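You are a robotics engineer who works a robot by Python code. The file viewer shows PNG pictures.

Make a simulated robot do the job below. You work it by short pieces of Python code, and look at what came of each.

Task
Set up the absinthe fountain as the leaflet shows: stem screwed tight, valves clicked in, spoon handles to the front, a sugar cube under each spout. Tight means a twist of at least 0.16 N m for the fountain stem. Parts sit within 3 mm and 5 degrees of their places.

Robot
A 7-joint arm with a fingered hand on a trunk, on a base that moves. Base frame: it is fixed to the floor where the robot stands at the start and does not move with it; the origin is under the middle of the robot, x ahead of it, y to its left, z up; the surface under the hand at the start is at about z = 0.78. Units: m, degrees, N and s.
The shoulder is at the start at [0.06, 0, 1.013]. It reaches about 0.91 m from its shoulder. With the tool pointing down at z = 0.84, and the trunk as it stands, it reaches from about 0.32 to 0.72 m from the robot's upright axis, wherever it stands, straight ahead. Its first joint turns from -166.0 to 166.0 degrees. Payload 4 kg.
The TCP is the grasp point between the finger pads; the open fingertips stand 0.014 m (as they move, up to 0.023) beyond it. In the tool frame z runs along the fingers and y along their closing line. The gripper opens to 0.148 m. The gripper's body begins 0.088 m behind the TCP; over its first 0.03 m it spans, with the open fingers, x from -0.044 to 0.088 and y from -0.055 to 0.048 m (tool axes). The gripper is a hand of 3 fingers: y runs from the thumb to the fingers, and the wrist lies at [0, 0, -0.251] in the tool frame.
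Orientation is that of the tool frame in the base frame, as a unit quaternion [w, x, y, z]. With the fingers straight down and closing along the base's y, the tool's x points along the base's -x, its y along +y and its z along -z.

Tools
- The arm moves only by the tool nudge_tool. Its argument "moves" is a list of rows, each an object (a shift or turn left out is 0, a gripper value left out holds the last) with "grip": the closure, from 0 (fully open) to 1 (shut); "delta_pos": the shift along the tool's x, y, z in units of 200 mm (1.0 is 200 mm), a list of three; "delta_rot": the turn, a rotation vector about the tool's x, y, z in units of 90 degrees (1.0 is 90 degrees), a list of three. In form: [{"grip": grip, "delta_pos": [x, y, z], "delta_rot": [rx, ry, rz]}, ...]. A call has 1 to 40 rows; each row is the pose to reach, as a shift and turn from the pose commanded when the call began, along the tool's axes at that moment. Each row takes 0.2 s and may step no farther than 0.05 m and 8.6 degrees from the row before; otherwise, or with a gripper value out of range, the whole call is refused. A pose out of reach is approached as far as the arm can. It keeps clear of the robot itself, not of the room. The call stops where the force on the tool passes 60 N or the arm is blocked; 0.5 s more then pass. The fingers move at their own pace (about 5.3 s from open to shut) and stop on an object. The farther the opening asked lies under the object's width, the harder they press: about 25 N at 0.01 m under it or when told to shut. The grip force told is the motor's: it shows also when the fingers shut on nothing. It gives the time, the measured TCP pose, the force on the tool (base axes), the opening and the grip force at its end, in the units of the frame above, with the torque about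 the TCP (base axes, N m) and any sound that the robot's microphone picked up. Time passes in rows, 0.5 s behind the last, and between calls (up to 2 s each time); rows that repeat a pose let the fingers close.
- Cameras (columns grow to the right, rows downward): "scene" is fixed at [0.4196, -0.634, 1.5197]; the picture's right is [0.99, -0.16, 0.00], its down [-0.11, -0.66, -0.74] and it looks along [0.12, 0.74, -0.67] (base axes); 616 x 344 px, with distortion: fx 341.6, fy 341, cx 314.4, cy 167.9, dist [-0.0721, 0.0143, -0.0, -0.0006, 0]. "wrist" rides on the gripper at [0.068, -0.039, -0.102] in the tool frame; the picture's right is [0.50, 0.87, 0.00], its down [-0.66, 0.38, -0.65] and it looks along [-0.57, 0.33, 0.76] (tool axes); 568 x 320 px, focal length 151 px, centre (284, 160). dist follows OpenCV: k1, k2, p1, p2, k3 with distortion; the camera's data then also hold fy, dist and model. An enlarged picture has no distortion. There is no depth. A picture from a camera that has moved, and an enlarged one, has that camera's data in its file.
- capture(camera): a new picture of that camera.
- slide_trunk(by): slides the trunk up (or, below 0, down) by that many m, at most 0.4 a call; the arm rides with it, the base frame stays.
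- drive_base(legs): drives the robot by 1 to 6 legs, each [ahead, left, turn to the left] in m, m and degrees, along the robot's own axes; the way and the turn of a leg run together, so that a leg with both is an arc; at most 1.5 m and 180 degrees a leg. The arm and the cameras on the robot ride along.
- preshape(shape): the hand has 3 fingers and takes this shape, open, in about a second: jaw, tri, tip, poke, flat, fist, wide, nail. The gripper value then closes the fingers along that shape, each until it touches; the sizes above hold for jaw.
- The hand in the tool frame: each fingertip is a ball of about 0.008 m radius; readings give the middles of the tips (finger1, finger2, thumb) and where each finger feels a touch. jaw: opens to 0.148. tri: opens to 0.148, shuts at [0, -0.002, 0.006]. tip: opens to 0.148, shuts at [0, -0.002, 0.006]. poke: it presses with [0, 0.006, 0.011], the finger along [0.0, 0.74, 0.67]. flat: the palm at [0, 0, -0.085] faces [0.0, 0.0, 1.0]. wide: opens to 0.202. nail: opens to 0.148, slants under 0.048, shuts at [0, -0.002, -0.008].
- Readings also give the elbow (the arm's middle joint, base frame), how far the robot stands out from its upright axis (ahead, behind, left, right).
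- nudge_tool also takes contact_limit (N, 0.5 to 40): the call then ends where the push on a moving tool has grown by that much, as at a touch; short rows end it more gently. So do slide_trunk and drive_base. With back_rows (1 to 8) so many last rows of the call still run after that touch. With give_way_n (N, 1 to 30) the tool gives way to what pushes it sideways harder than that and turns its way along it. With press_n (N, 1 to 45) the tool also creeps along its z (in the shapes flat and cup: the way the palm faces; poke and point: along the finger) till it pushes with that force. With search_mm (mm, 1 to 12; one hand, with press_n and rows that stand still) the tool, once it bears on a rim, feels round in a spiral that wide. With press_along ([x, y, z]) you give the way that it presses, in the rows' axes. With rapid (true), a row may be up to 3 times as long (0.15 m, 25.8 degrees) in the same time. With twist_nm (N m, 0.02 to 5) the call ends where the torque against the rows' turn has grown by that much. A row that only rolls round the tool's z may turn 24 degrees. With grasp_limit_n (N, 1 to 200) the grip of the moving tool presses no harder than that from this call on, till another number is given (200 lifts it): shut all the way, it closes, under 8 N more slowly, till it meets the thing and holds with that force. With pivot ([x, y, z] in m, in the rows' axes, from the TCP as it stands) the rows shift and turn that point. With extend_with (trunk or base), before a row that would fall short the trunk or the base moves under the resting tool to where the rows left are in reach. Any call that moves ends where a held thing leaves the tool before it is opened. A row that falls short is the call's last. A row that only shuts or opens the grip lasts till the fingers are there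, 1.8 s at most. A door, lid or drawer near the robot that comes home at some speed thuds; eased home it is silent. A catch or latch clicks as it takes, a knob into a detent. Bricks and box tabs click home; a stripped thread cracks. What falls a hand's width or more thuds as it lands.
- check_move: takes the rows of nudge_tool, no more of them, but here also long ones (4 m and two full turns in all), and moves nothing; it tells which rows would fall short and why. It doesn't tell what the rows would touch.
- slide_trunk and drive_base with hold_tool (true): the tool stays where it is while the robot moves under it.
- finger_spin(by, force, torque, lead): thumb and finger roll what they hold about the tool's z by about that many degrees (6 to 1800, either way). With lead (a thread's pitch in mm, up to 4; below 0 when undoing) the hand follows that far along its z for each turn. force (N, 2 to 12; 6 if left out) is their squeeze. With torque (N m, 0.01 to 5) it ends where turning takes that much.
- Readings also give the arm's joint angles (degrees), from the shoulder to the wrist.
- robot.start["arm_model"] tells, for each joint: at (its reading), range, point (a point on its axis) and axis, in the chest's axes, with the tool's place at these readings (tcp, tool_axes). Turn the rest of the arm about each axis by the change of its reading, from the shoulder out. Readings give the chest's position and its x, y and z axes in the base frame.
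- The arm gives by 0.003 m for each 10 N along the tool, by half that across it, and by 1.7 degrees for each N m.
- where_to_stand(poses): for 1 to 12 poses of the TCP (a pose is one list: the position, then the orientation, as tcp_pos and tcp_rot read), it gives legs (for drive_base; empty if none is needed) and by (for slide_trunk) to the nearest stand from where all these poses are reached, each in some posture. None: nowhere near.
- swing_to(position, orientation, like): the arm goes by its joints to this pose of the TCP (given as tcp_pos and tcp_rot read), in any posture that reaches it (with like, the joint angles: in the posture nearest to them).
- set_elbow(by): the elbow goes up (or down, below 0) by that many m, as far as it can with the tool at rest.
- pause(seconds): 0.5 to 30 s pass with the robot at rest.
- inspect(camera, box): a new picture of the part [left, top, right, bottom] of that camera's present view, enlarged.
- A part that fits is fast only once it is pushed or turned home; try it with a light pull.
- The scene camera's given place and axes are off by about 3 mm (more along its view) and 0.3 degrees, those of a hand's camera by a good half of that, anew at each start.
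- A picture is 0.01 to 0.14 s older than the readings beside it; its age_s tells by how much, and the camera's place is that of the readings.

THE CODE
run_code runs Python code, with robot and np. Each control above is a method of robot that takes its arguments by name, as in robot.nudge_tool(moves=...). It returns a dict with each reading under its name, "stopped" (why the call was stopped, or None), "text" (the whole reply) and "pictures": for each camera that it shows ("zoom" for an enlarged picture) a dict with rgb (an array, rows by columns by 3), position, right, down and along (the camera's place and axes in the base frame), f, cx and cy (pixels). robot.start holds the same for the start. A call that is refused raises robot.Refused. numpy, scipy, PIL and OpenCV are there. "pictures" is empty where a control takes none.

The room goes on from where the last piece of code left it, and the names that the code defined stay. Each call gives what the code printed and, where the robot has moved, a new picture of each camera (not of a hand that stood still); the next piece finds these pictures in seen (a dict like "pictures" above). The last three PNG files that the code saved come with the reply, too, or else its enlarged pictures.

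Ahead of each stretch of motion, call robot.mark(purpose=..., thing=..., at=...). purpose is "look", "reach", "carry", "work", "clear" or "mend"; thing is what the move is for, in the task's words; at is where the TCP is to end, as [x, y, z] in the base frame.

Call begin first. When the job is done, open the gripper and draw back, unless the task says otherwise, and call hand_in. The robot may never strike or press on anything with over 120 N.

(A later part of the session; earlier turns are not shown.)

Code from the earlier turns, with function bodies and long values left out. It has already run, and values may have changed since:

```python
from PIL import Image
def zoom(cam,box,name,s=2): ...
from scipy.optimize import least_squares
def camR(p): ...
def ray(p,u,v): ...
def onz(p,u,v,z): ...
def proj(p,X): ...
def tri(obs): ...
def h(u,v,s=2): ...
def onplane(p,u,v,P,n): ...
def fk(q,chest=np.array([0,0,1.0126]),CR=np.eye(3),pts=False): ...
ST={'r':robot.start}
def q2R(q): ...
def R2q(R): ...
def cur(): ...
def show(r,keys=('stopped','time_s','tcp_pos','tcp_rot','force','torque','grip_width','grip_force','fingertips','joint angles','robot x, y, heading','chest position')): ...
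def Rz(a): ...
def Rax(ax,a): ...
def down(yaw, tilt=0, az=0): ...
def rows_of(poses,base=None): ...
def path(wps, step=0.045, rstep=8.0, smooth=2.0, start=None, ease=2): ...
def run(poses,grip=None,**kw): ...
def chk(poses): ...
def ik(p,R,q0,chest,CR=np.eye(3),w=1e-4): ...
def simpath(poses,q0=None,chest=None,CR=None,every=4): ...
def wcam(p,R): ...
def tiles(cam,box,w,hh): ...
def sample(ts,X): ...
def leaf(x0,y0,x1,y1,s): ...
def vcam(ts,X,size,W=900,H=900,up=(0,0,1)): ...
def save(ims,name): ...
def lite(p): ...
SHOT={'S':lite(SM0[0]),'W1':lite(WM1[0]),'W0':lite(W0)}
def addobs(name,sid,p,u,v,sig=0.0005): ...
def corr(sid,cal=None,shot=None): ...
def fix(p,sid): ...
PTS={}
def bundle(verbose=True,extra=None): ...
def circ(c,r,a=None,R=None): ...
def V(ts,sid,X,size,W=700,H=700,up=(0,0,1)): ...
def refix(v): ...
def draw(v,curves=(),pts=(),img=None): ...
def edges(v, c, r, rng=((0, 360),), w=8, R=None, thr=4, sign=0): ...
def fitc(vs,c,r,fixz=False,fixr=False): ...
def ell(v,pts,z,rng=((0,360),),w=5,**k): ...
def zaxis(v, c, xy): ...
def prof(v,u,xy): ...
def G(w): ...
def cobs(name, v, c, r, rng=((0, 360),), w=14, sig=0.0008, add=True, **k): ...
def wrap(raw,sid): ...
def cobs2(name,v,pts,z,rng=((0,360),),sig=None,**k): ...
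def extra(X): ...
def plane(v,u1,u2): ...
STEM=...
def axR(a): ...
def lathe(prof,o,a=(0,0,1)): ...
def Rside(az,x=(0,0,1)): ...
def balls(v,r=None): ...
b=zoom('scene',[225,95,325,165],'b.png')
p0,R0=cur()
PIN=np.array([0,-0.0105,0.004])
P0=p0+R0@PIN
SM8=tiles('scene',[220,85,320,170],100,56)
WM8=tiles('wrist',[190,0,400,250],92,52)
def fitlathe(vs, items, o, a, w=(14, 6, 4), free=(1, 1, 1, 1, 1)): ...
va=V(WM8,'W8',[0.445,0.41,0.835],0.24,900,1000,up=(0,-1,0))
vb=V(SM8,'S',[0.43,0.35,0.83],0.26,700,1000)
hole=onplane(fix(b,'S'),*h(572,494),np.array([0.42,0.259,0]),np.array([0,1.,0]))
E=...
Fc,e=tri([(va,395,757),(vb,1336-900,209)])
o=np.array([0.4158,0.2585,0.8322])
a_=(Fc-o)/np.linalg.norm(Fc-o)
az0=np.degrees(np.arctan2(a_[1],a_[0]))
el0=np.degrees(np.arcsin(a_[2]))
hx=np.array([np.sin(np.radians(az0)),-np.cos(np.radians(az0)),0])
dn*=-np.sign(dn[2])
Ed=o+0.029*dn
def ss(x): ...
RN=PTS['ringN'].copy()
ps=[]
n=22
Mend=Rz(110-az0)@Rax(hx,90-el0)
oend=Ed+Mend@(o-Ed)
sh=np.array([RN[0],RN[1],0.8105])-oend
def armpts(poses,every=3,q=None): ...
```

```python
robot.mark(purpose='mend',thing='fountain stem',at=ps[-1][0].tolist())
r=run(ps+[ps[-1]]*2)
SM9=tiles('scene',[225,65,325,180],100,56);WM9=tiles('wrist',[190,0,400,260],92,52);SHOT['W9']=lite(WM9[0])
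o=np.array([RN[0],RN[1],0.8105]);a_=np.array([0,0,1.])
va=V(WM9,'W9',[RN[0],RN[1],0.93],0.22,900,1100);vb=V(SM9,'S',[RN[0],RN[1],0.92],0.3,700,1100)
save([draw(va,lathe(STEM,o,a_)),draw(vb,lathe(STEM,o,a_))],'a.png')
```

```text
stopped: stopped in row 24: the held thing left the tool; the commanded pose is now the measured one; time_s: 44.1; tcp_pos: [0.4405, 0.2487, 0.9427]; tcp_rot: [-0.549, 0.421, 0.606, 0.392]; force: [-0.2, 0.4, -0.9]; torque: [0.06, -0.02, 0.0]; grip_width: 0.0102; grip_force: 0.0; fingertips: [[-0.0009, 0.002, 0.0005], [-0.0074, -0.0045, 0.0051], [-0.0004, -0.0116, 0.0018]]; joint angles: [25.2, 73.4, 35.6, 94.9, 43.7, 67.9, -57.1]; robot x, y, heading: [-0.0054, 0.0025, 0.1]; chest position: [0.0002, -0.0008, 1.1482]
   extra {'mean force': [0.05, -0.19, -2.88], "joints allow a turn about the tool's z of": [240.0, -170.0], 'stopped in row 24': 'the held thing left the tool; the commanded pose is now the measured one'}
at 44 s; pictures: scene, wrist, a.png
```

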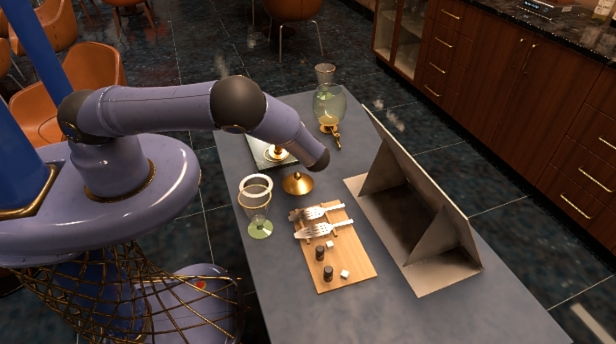

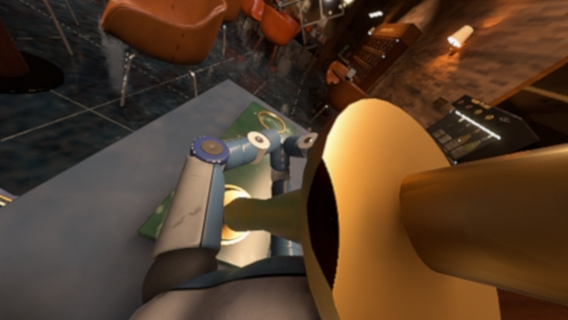

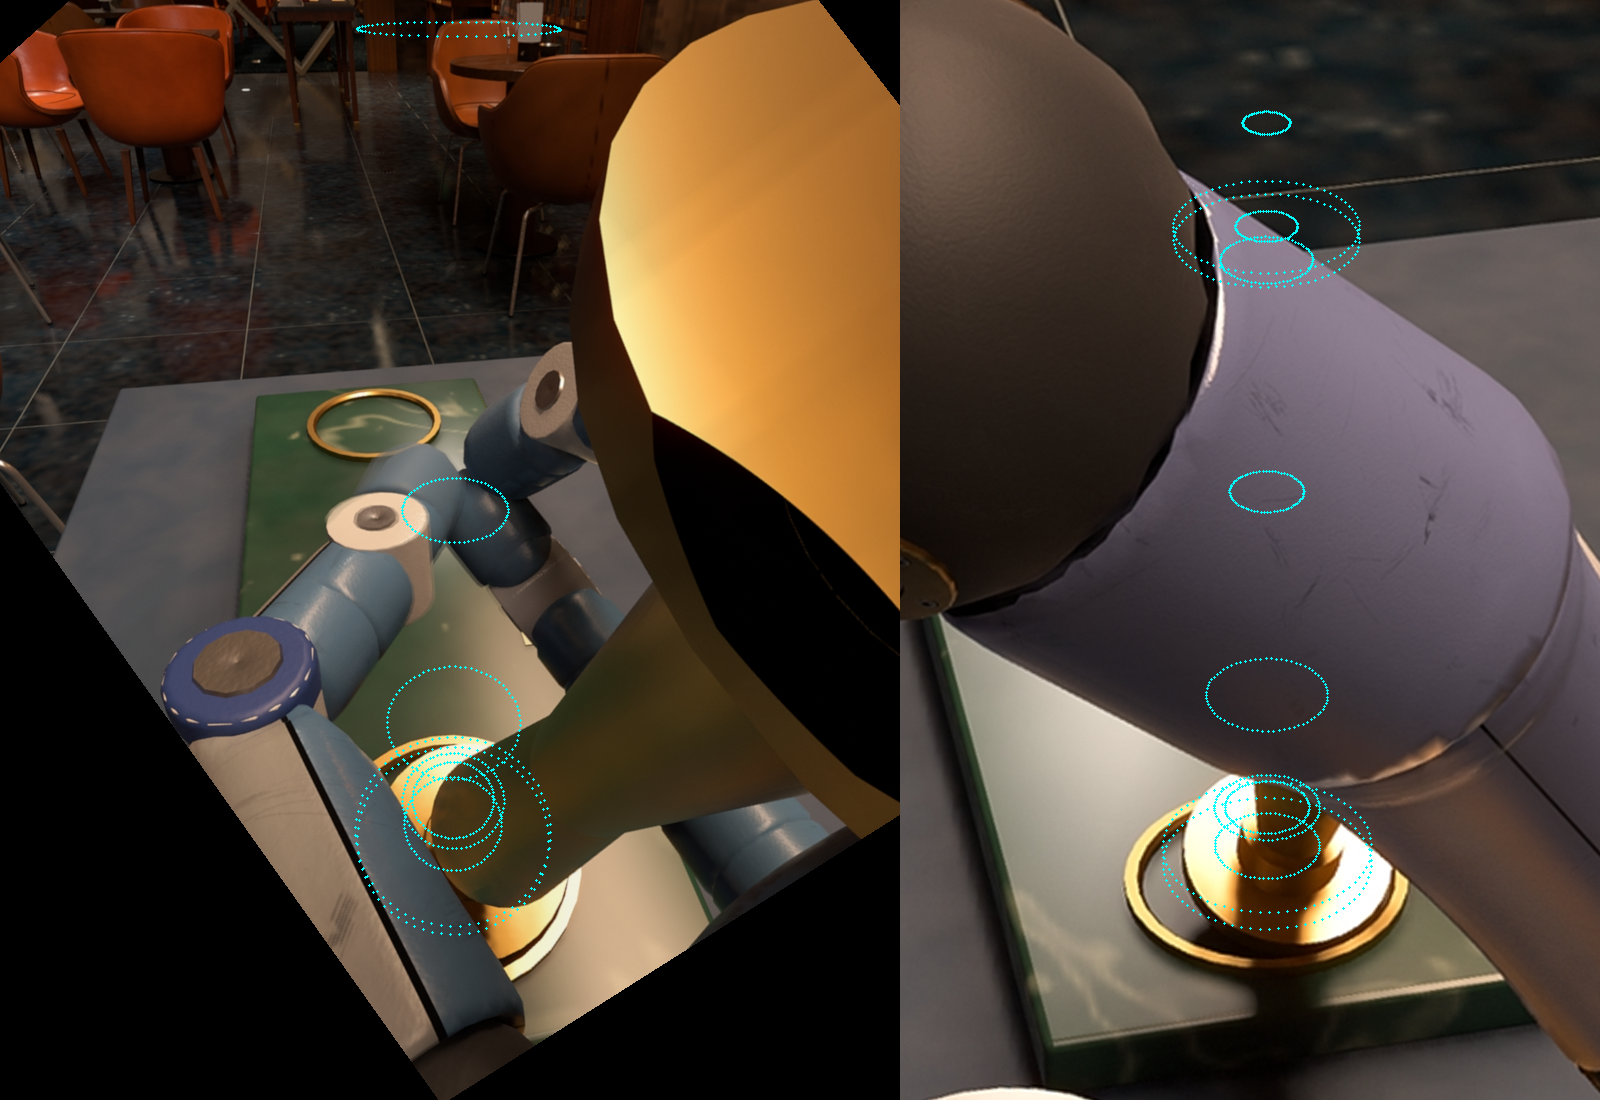

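```python
w=robot.capture(camera='wrist')['pictures']['wrist'];Image.fromarray(w['rgb']).resize((1704,960),Image.LANCZOS).save('b.png')
SM9=tiles('scene',[225,120,325,176],100,56);WM9=tiles('wrist',[130,60,568,320],92,52);SHOT['W9']=lite(WM9[0])
va=V(WM9,'W9',[RN[0]+.01,RN[1]-.03,0.88],0.22,1100,1100,up=(-.34,.94,0));vb=V(SM9,'S',[RN[0],RN[1],0.82],0.14,700,700)
o=np.array([RN[0],RN[1],0.802])
save([draw(va,[circ(RN,.041)]),draw(vb,[circ(RN,.041)])],'a.png')
print(va['position'])
```

```text
[0.4339 0.1435 1.0161]
at 44 s; pictures: b.png, a.png
```

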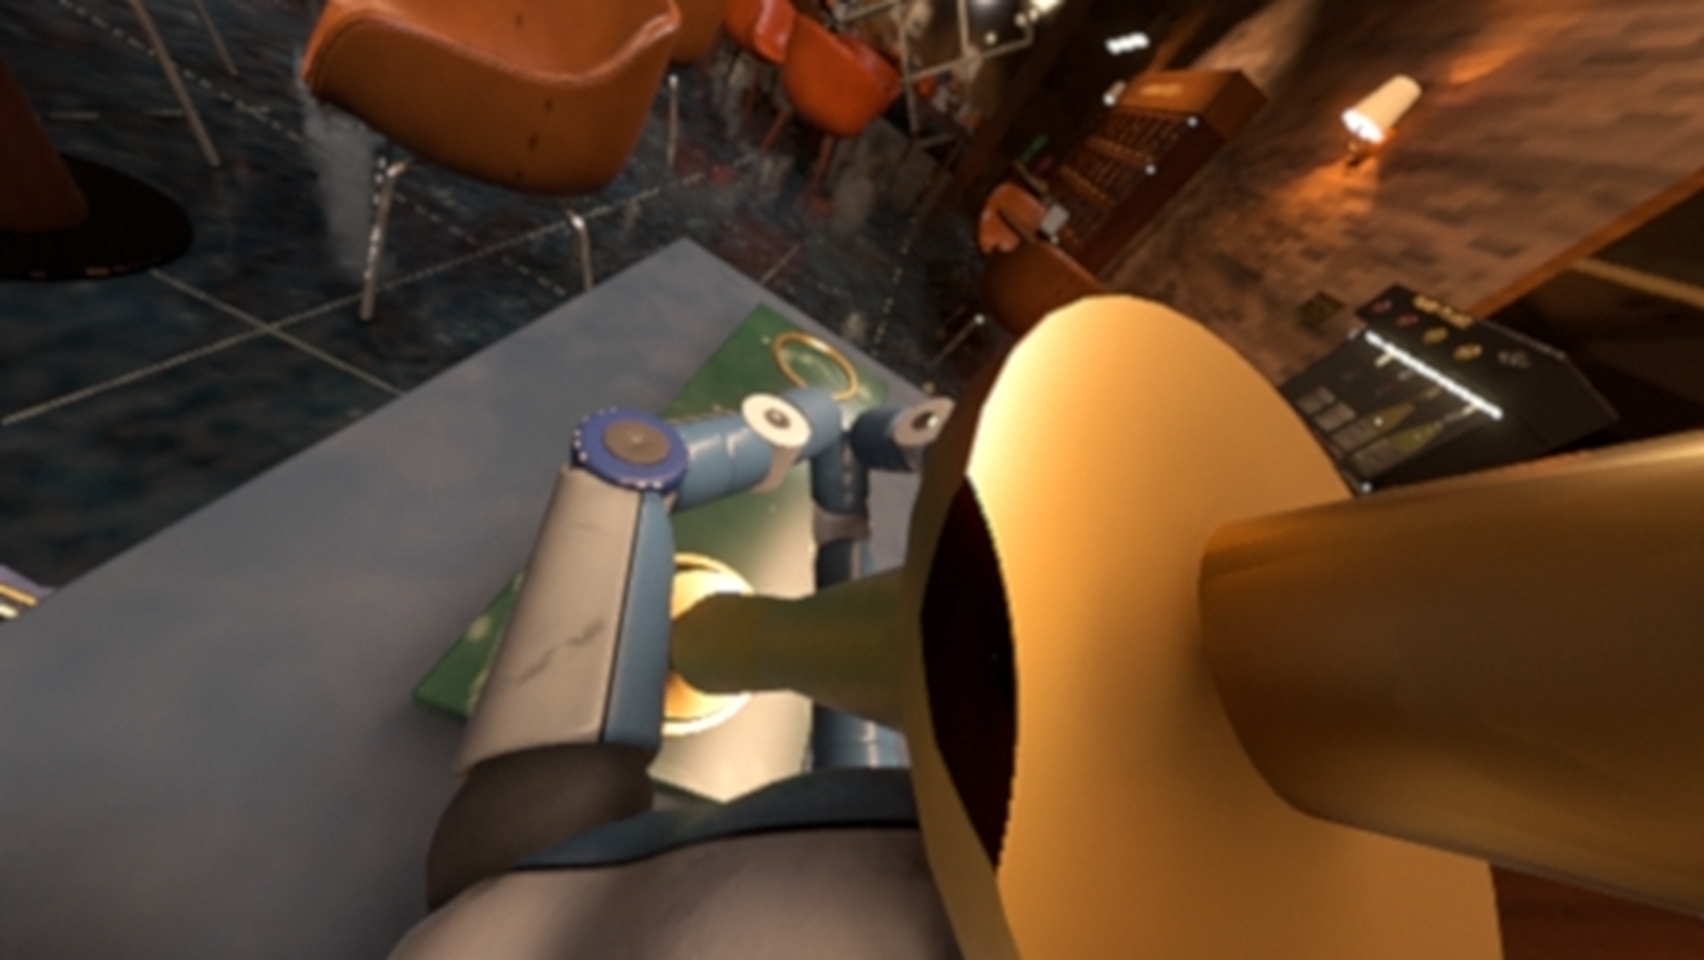

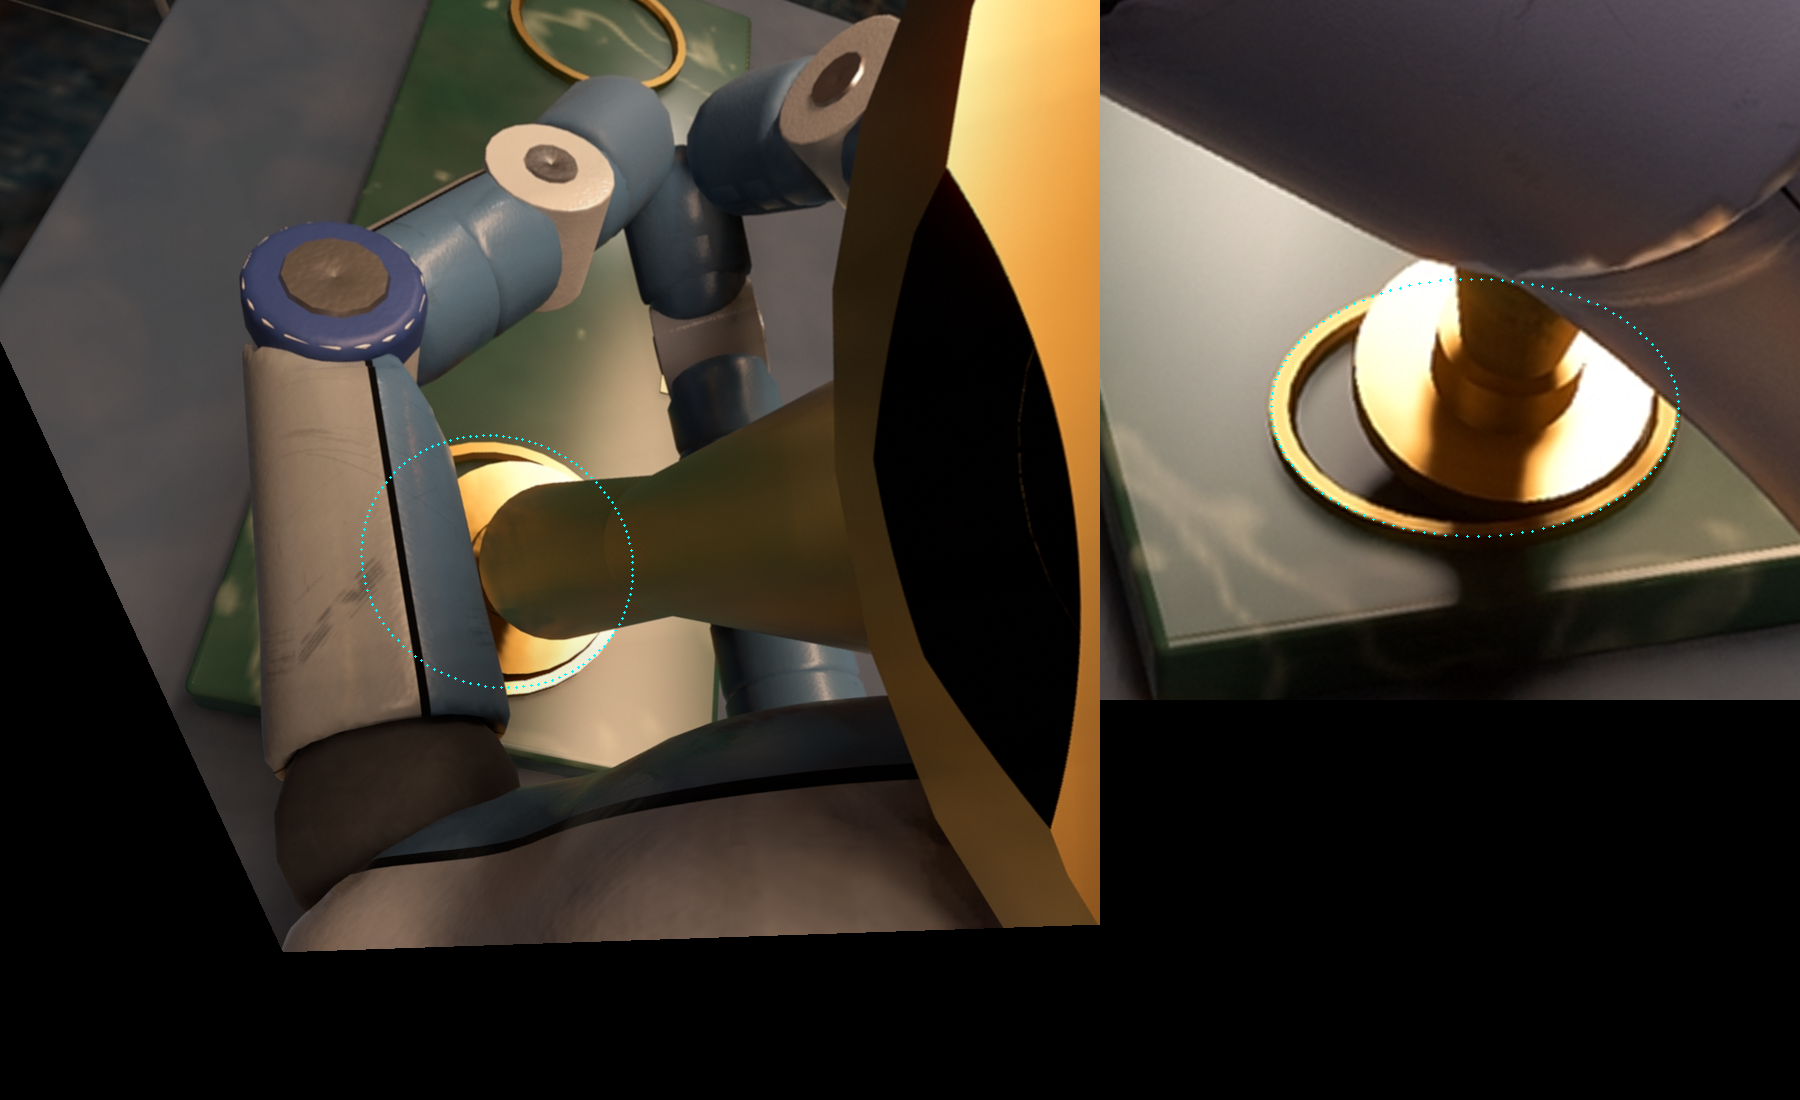

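```python
p0,R0=cur()
for nm,u,wd,dia in (('waist',(662,545),142,.019),('bulge',(560,561),157,.034)):
    o_,d_=ray(va,*u);print(nm,o_+d_*va['f']*dia/wd/(d_@va['along']))
def f(x):
    a=np.r_[x[3:5],1];a/=np.linalg.norm(a);o=x[:3]
    return np.r_[proj(vb,o+a*.006)[0]-[408,378],proj(va,o+a*.128)[0]-[662,545],proj(va,o+a*.06)[0]-[560,561],(o[2]-0.028*np.hypot(a[0],a[1])-0.802)*3000]
s=least_squares(f,[.435,.24,.813,.1,-.4]);o=s.x[:3];a_=np.r_[s.x[3:5],1];a_/=np.linalg.norm(a_)
print(o,a_,s.fun.round(1),'lean',np.degrees(np.arccos(a_[2])),'az',np.degrees(np.arctan2(a_[1],a_[0])))
for s_ in (.12,.15,.18,.21): print(R0.T@(o+a_*s_-p0))
save([draw(va,lathe(STEM,o,a_)),draw(vb,lathe(STEM,o,a_))],'a.png')
```

```text
waist [0.4524 0.1965 0.9273]
bulge [0.445  0.2191 0.8661]
[0.4384 0.2393 0.8123] [ 0.1033 -0.3531  0.9299] [ 0.7  0.1  0.3  0.2 -1.1 -0.6  0. ] lean 21.583861151023214 az -73.68800110360014
[-0.0233 -0.0081 -0.0503]
[ 0.0035 -0.0084 -0.0638]
[ 0.0303 -0.0087 -0.0773]
[ 0.0571 -0.009  -0.0907]
at 44 s; pictures: a.png
```

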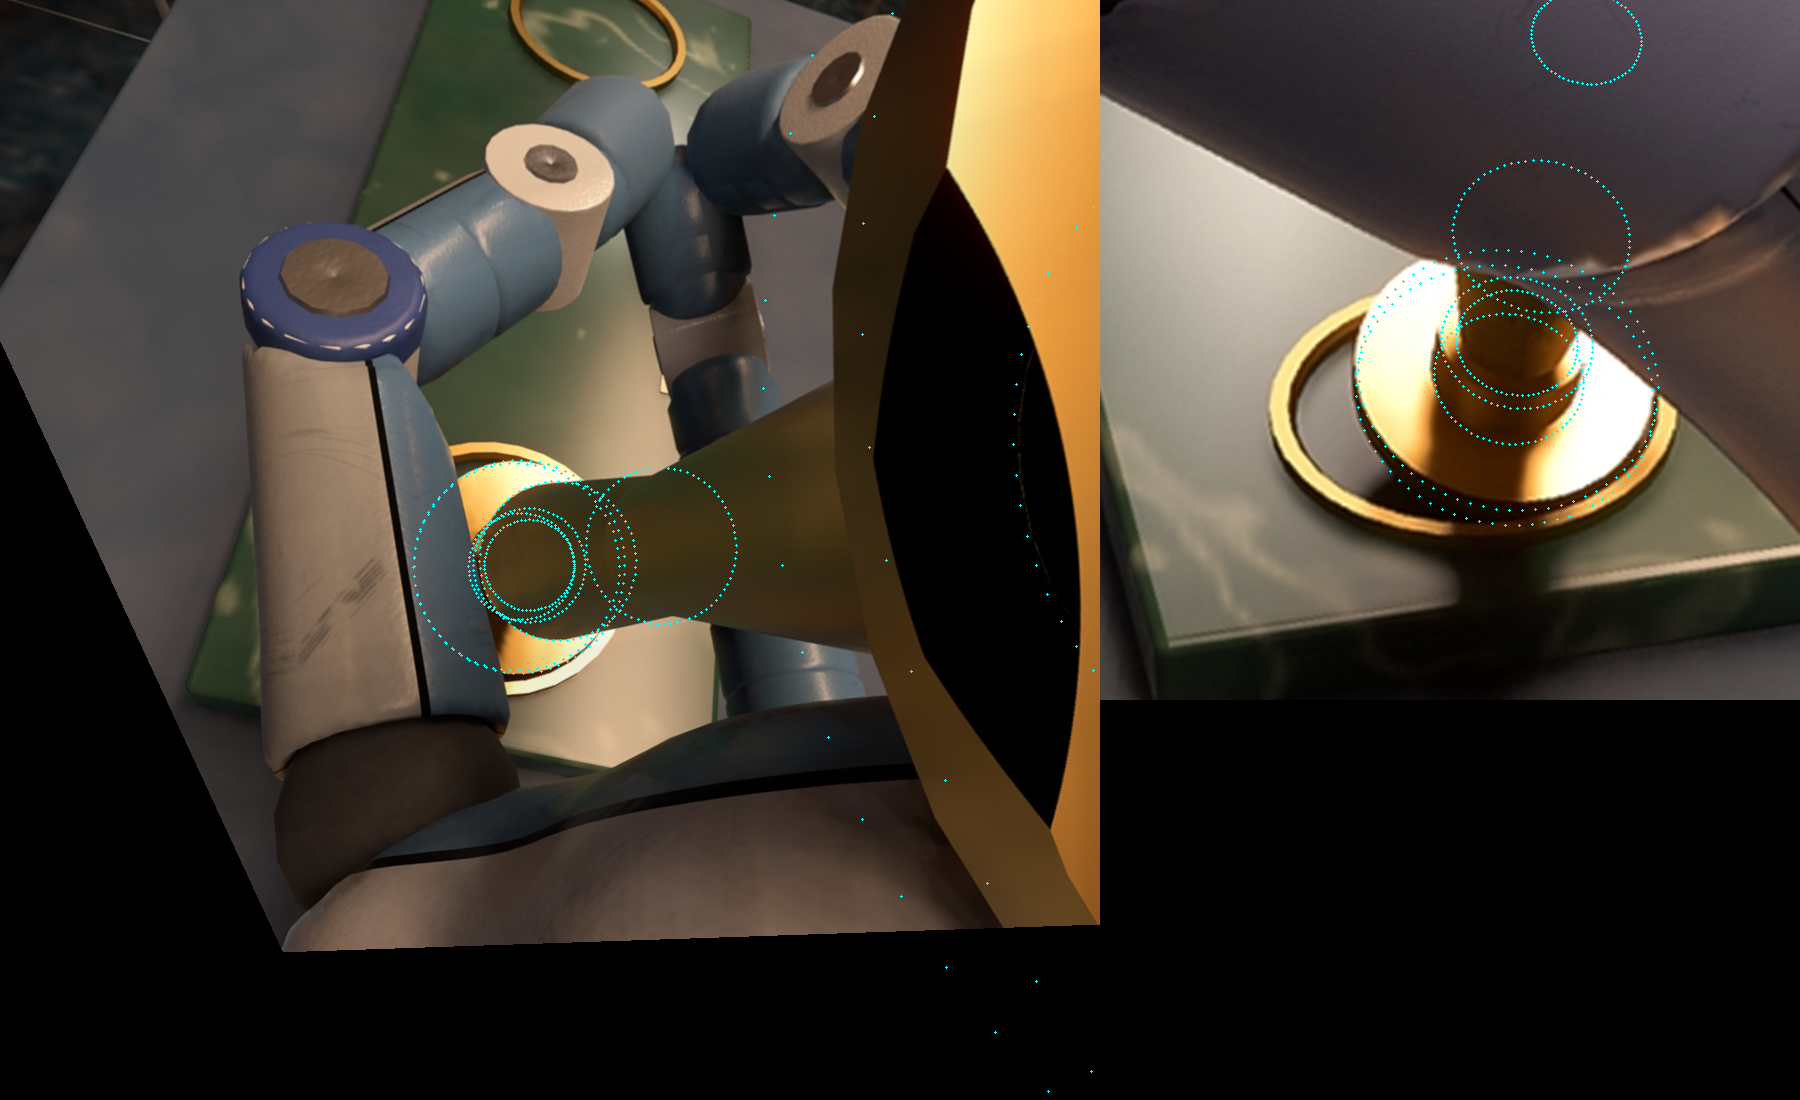

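```python
dv=np.array([np.cos(np.radians(106.3)),np.sin(np.radians(106.3)),0])
pe=p0+dv*0.04+[0,0,0.003]
robot.mark(purpose='mend',thing='fountain stem',at=pe.tolist())
ps=path([(pe,R0)],step=0.0025)
r=run(ps)
SM9=tiles('scene',[225,120,325,176],100,56);WM9=tiles('wrist',[130,10,480,280],92,52);SHOT['W9']=lite(WM9[0])
o=np.array([0.438,0.241,0.802]);a_=[0,0,1]
va=V(WM9,'W9',[0.438,0.241,0.93],0.2,1100,1100);vb=V(SM9,'S',[RN[0],RN[1],0.82],0.14,700,700)
save([draw(va,lathe(STEM,o,a_)),draw(vb,lathe(STEM,o,a_))],'a.png')
```

```text
stopped: stopped in row 1: the held thing left the tool; the commanded pose is now the measured one; time_s: 45.1; tcp_pos: [0.4405, 0.2489, 0.9426]; tcp_rot: [-0.549, 0.421, 0.606, 0.392]; force: [0.4, -0.2, -1.3]; torque: [0.02, 0.0, -0.02]; grip_width: 0.0003; grip_force: 3.2; fingertips: [[0.0073, 0.0044, 0.0074], [-0.0074, 0.0026, 0.0071], [0.0, -0.0087, 0.0071]]; joint angles: [25.2, 73.4, 35.6, 94.9, 43.8, 67.9, -57.1]; robot x, y, heading: [-0.0054, 0.0025, 0.1]; chest position: [0.0002, -0.0008, 1.1482]
   extra {"joints allow a turn about the tool's z of": [240.0, -170.0], 'stopped in row 1': 'the held thing left the tool; the commanded pose is now the measured one'}
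at 45 s; pictures: scene, wrist, a.png
```

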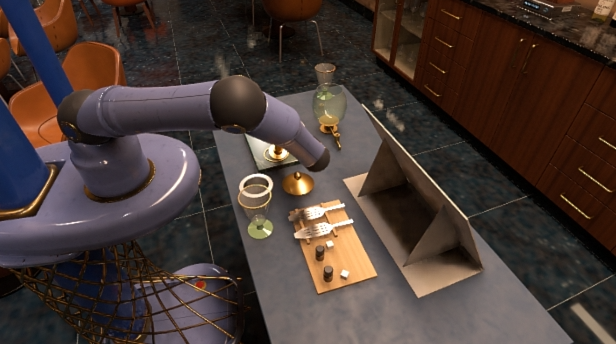

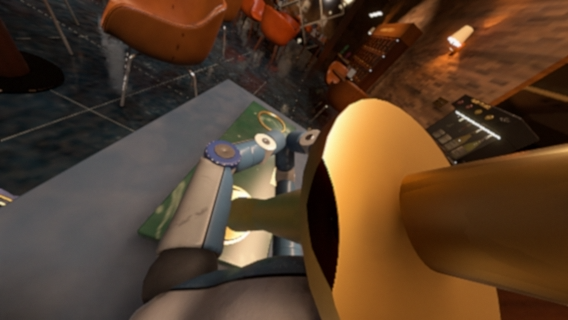

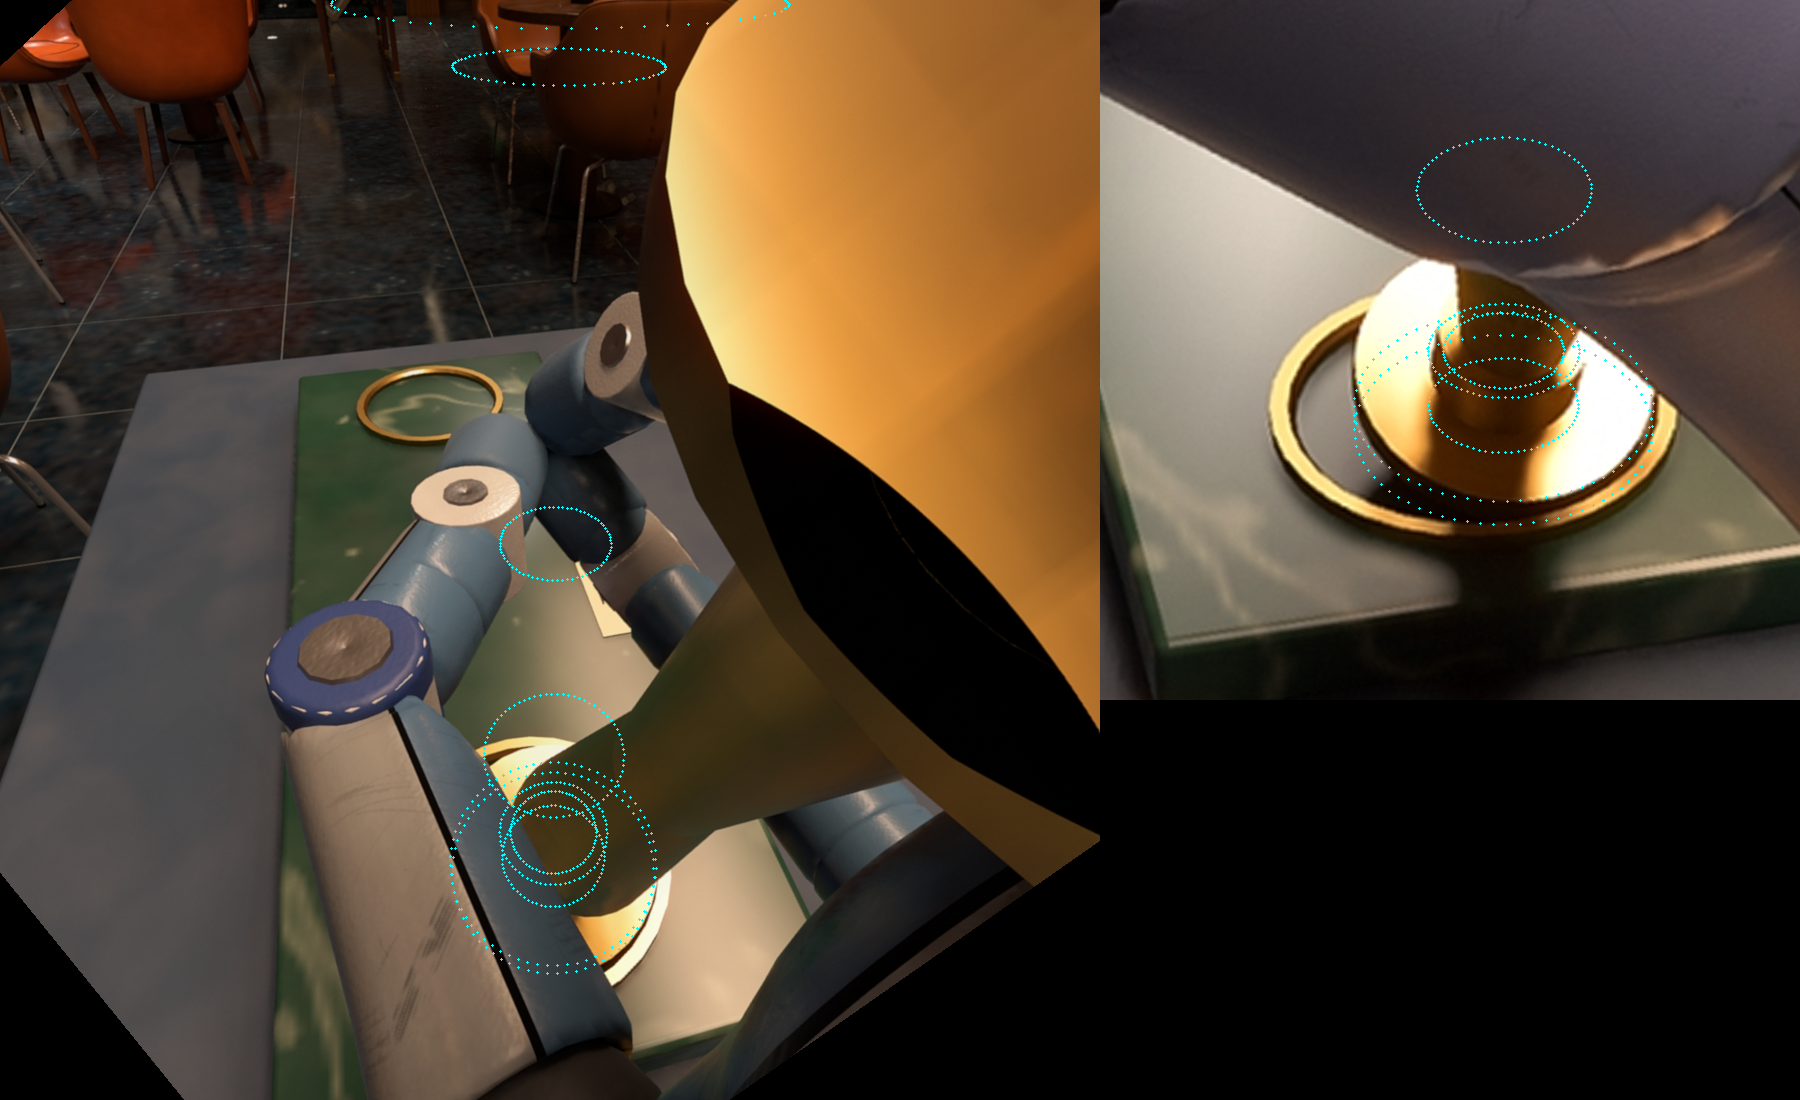

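```python
ps=path([(pe,R0)],step=0.0025)
r=run(ps,grip=G(0.014))
SM9=tiles('scene',[225,120,325,176],100,56);WM9=tiles('wrist',[130,10,480,280],92,52);SHOT['W9']=lite(WM9[0])
va=V(WM9,'W9',[0.438,0.241,0.93],0.2,1100,1100);vb=V(SM9,'S',[RN[0],RN[1],0.82],0.14,700,700)
save([draw(va,lathe(STEM,o,a_)),draw(vb,lathe(STEM,o,a_))],'a.png')
```

```text
stopped: None; time_s: 49.5; tcp_pos: [0.4295, 0.2892, 0.9442]; tcp_rot: [-0.548, 0.422, 0.607, 0.392]; force: [-0.2, -0.2, 0.6]; torque: [-0.01, 0.03, -0.01]; grip_width: 0.0128; grip_force: 0.1; fingertips: [[0.013, 0.0073, 0.0063], [-0.0126, 0.0075, 0.006], [-0.0003, -0.0149, 0.0058]]; joint angles: [22.5, 73.7, 37.9, 97.2, 46.3, 62.9, -57.9]; robot x, y, heading: [-0.0054, 0.0025, 0.1]; chest position: [0.0002, -0.0007, 1.1482]
   extra {"joints allow a turn about the tool's z of": [240.0, -170.0]}
at 50 s; pictures: scene, wrist, a.png
```

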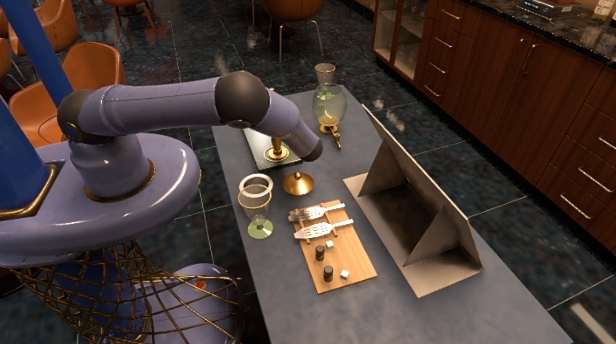

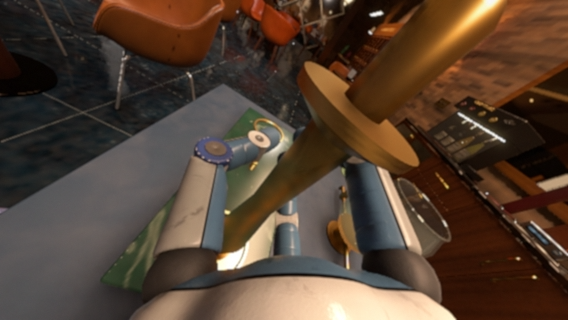

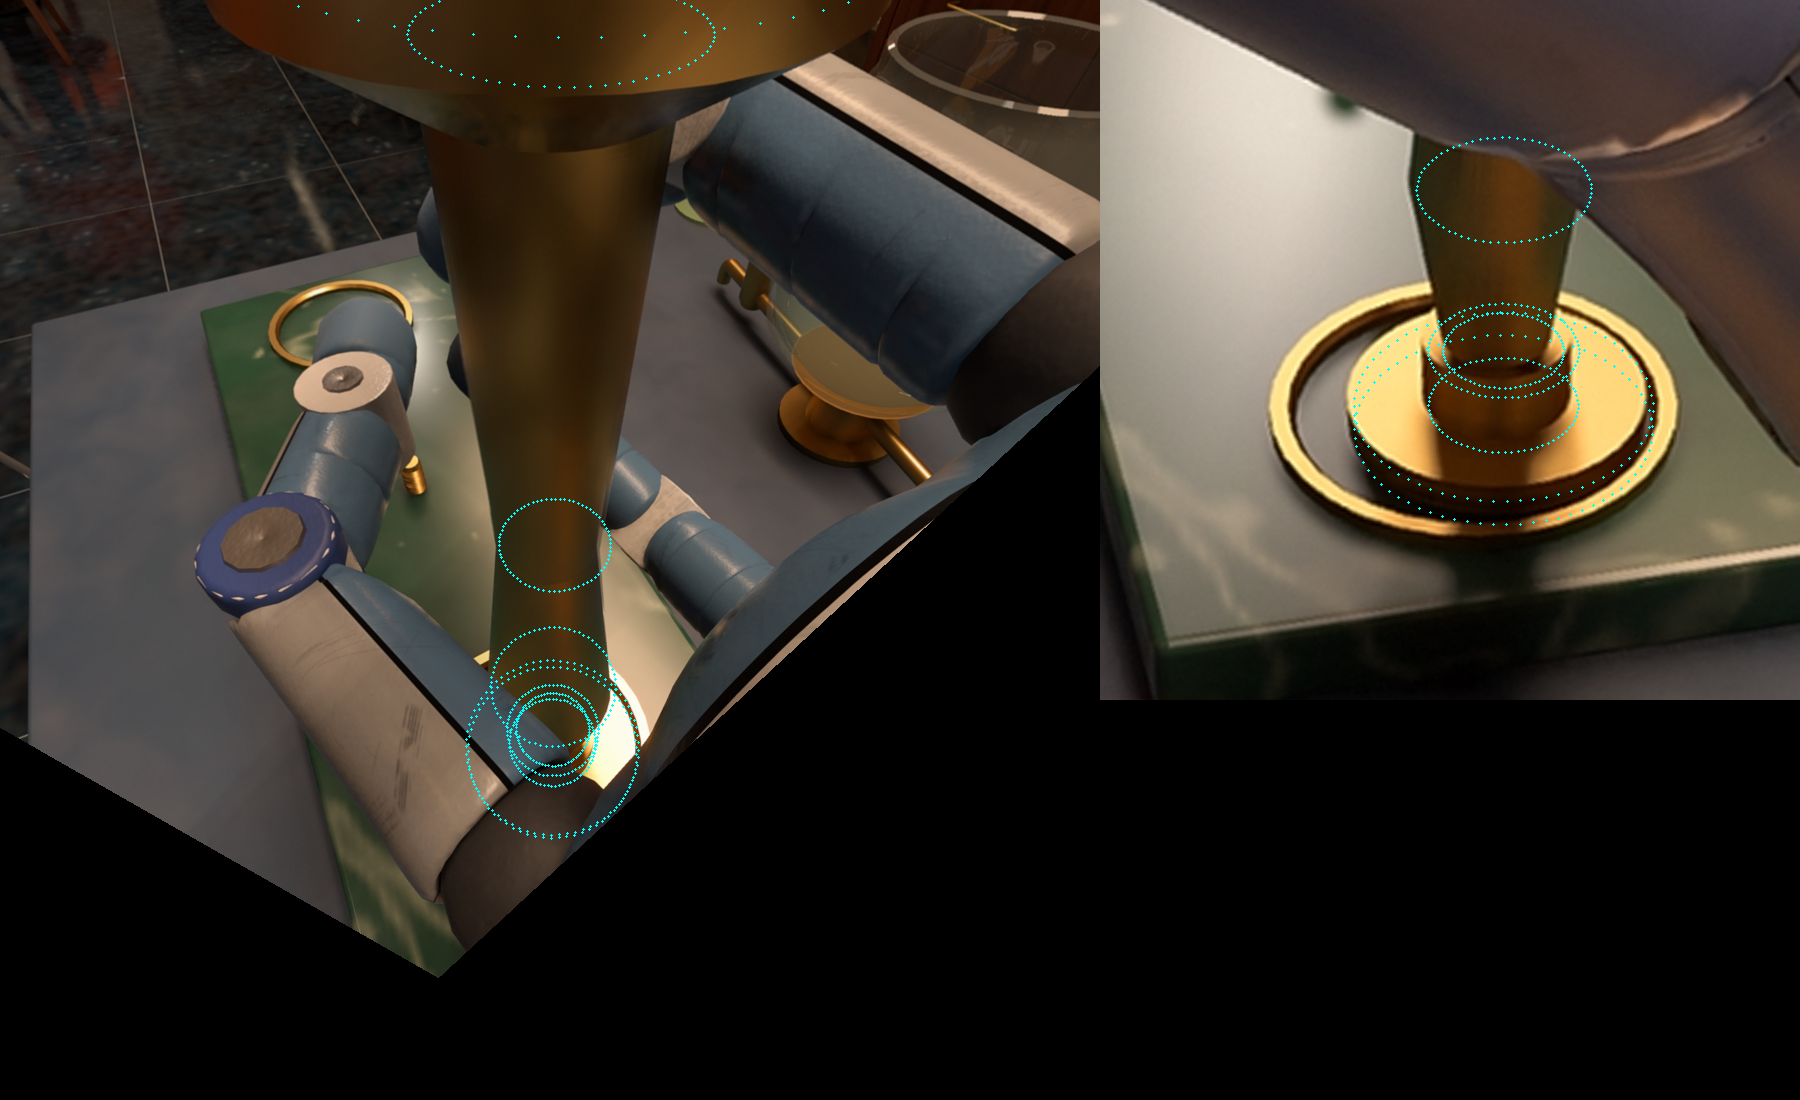

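```python
SM9=tiles('scene',[225,120,325,176],100,56);WM9=tiles('wrist',[220,0,480,200],92,52);SHOT['W9']=lite(WM9[0])
vb=V(SM9,'S',[RN[0],RN[1],0.82],0.14,700,700)
c,rr,e,E=ell(vb,[(246,397),(547,395),(397,487),(330,312)],0.808,((-130,130),));print(c,rr,e)
So=np.array([c[0],c[1],0.802])
def finger(rt,zt=0.006):
    b=np.array([.036,-.09]);t=np.array([rt,zt]);D=np.linalg.norm(t-b);L1,L2=.063,.05
    an=np.arctan2(*(t-b))+np.arccos(np.clip((L1**2+D**2-L2**2)/(2*L1*D),-1,1));return b,b+L1*np.array([np.sin(an),np.cos(an)]),t
def hand(w):
    S=[];nm=[]
    b,k,t=finger(w/2+.008)
    for j,an in enumerate(np.radians([30,150,270])):
        for s in np.linspace(0,1,9):
            for q,rad,n in((b+(k-b)*s,.0105,'prox'),(k+(t-k)*s,.011-.003*s,'tip' if s>.8 else 'dist')): S.append([q[0]*np.cos(an),q[0]*np.sin(an),q[1],rad]);nm.append(n+str(j))
    for an in np.radians(np.arange(0,360,20)):
        for z in(-.098,-.112,-.126): S.append([.037*np.cos(an),.037*np.sin(an),z,.013]);nm.append('palm')
    for z,rad in((-.15,.038),(-.175,.038),(-.2,.046),(-.225,.048),(-.251,.052)): S.append([0,0,z,rad]);nm.append('wrist')
    for rr,z,rad in((.088,-.112,.016),(.07,-.115,.01),(.055,-.115,.01)): S.append([rr*.866,-rr*.5,z,rad]);nm.append('cam')
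    return np.array(S),nm
def sdl(P,prof,o):
    q=np.c_[P[:,2]-o[2],np.linalg.norm(P[:,:2]-np.array(o)[:2],axis=1)];pr=np.array([(prof[0][0],0)]+list(prof)+[(prof[-1][0],0)])
    d=np.full(len(P),9.)
    for A_,B_ in zip(pr[:-1],pr[1:]):
        e=B_-A_;t=np.clip((q-A_)@e/max(e@e,1e-12),0,1);d=np.minimum(d,np.linalg.norm(q-A_-t[:,None]*e,axis=1))
    ins=(q[:,0]>pr[0,0])&(q[:,0]<pr[-1,0])&(q[:,1]<np.interp(q[:,0],pr[1:-1,0],pr[1:-1,1]))
    return np.where(ins,-d,d)
def clear(poses,w,objs,skip=()):
    ws=w if hasattr(w,'__len__') else [w]*len(poses)
    for n,(prof,o) in objs.items():
        best=(9,)
        for i,(P,ww) in enumerate(zip(poses,ws)):
            S,nm=hand(ww);X=P[0]+S[:,:3]@P[1].T;d=(prof(X) if callable(prof) else sdl(X,prof,o))-S[:,3]
            for j,k in enumerate(nm):
                if k[:3] in skip: d[j]=9
            if d.min()<best[0]: best=(round(float(d.min()),4),i,nm[d.argmin()])
        if best[0]<0.06: print('  clearance',n,best)
p0,R0=cur()
va=V(WM9,'W9',[So[0],So[1],0.99],0.13,1100,1100)
S,_=hand(0.0128)
save([draw(va,lathe(STEM,So)+[p0+S[:,:3]@R0.T]),draw(vb,lathe(STEM,So),E)],'a.png')
print('stem in tool',R0.T@(So+[0,0,.14]-p0))
```

```text
[0.4367 0.2441 0.808 ] 0.030049579342673195 0.06485578574121423
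stem in tool [-0.0062 -0.0084 -0.0445]
at 50 s; pictures: a.png
```

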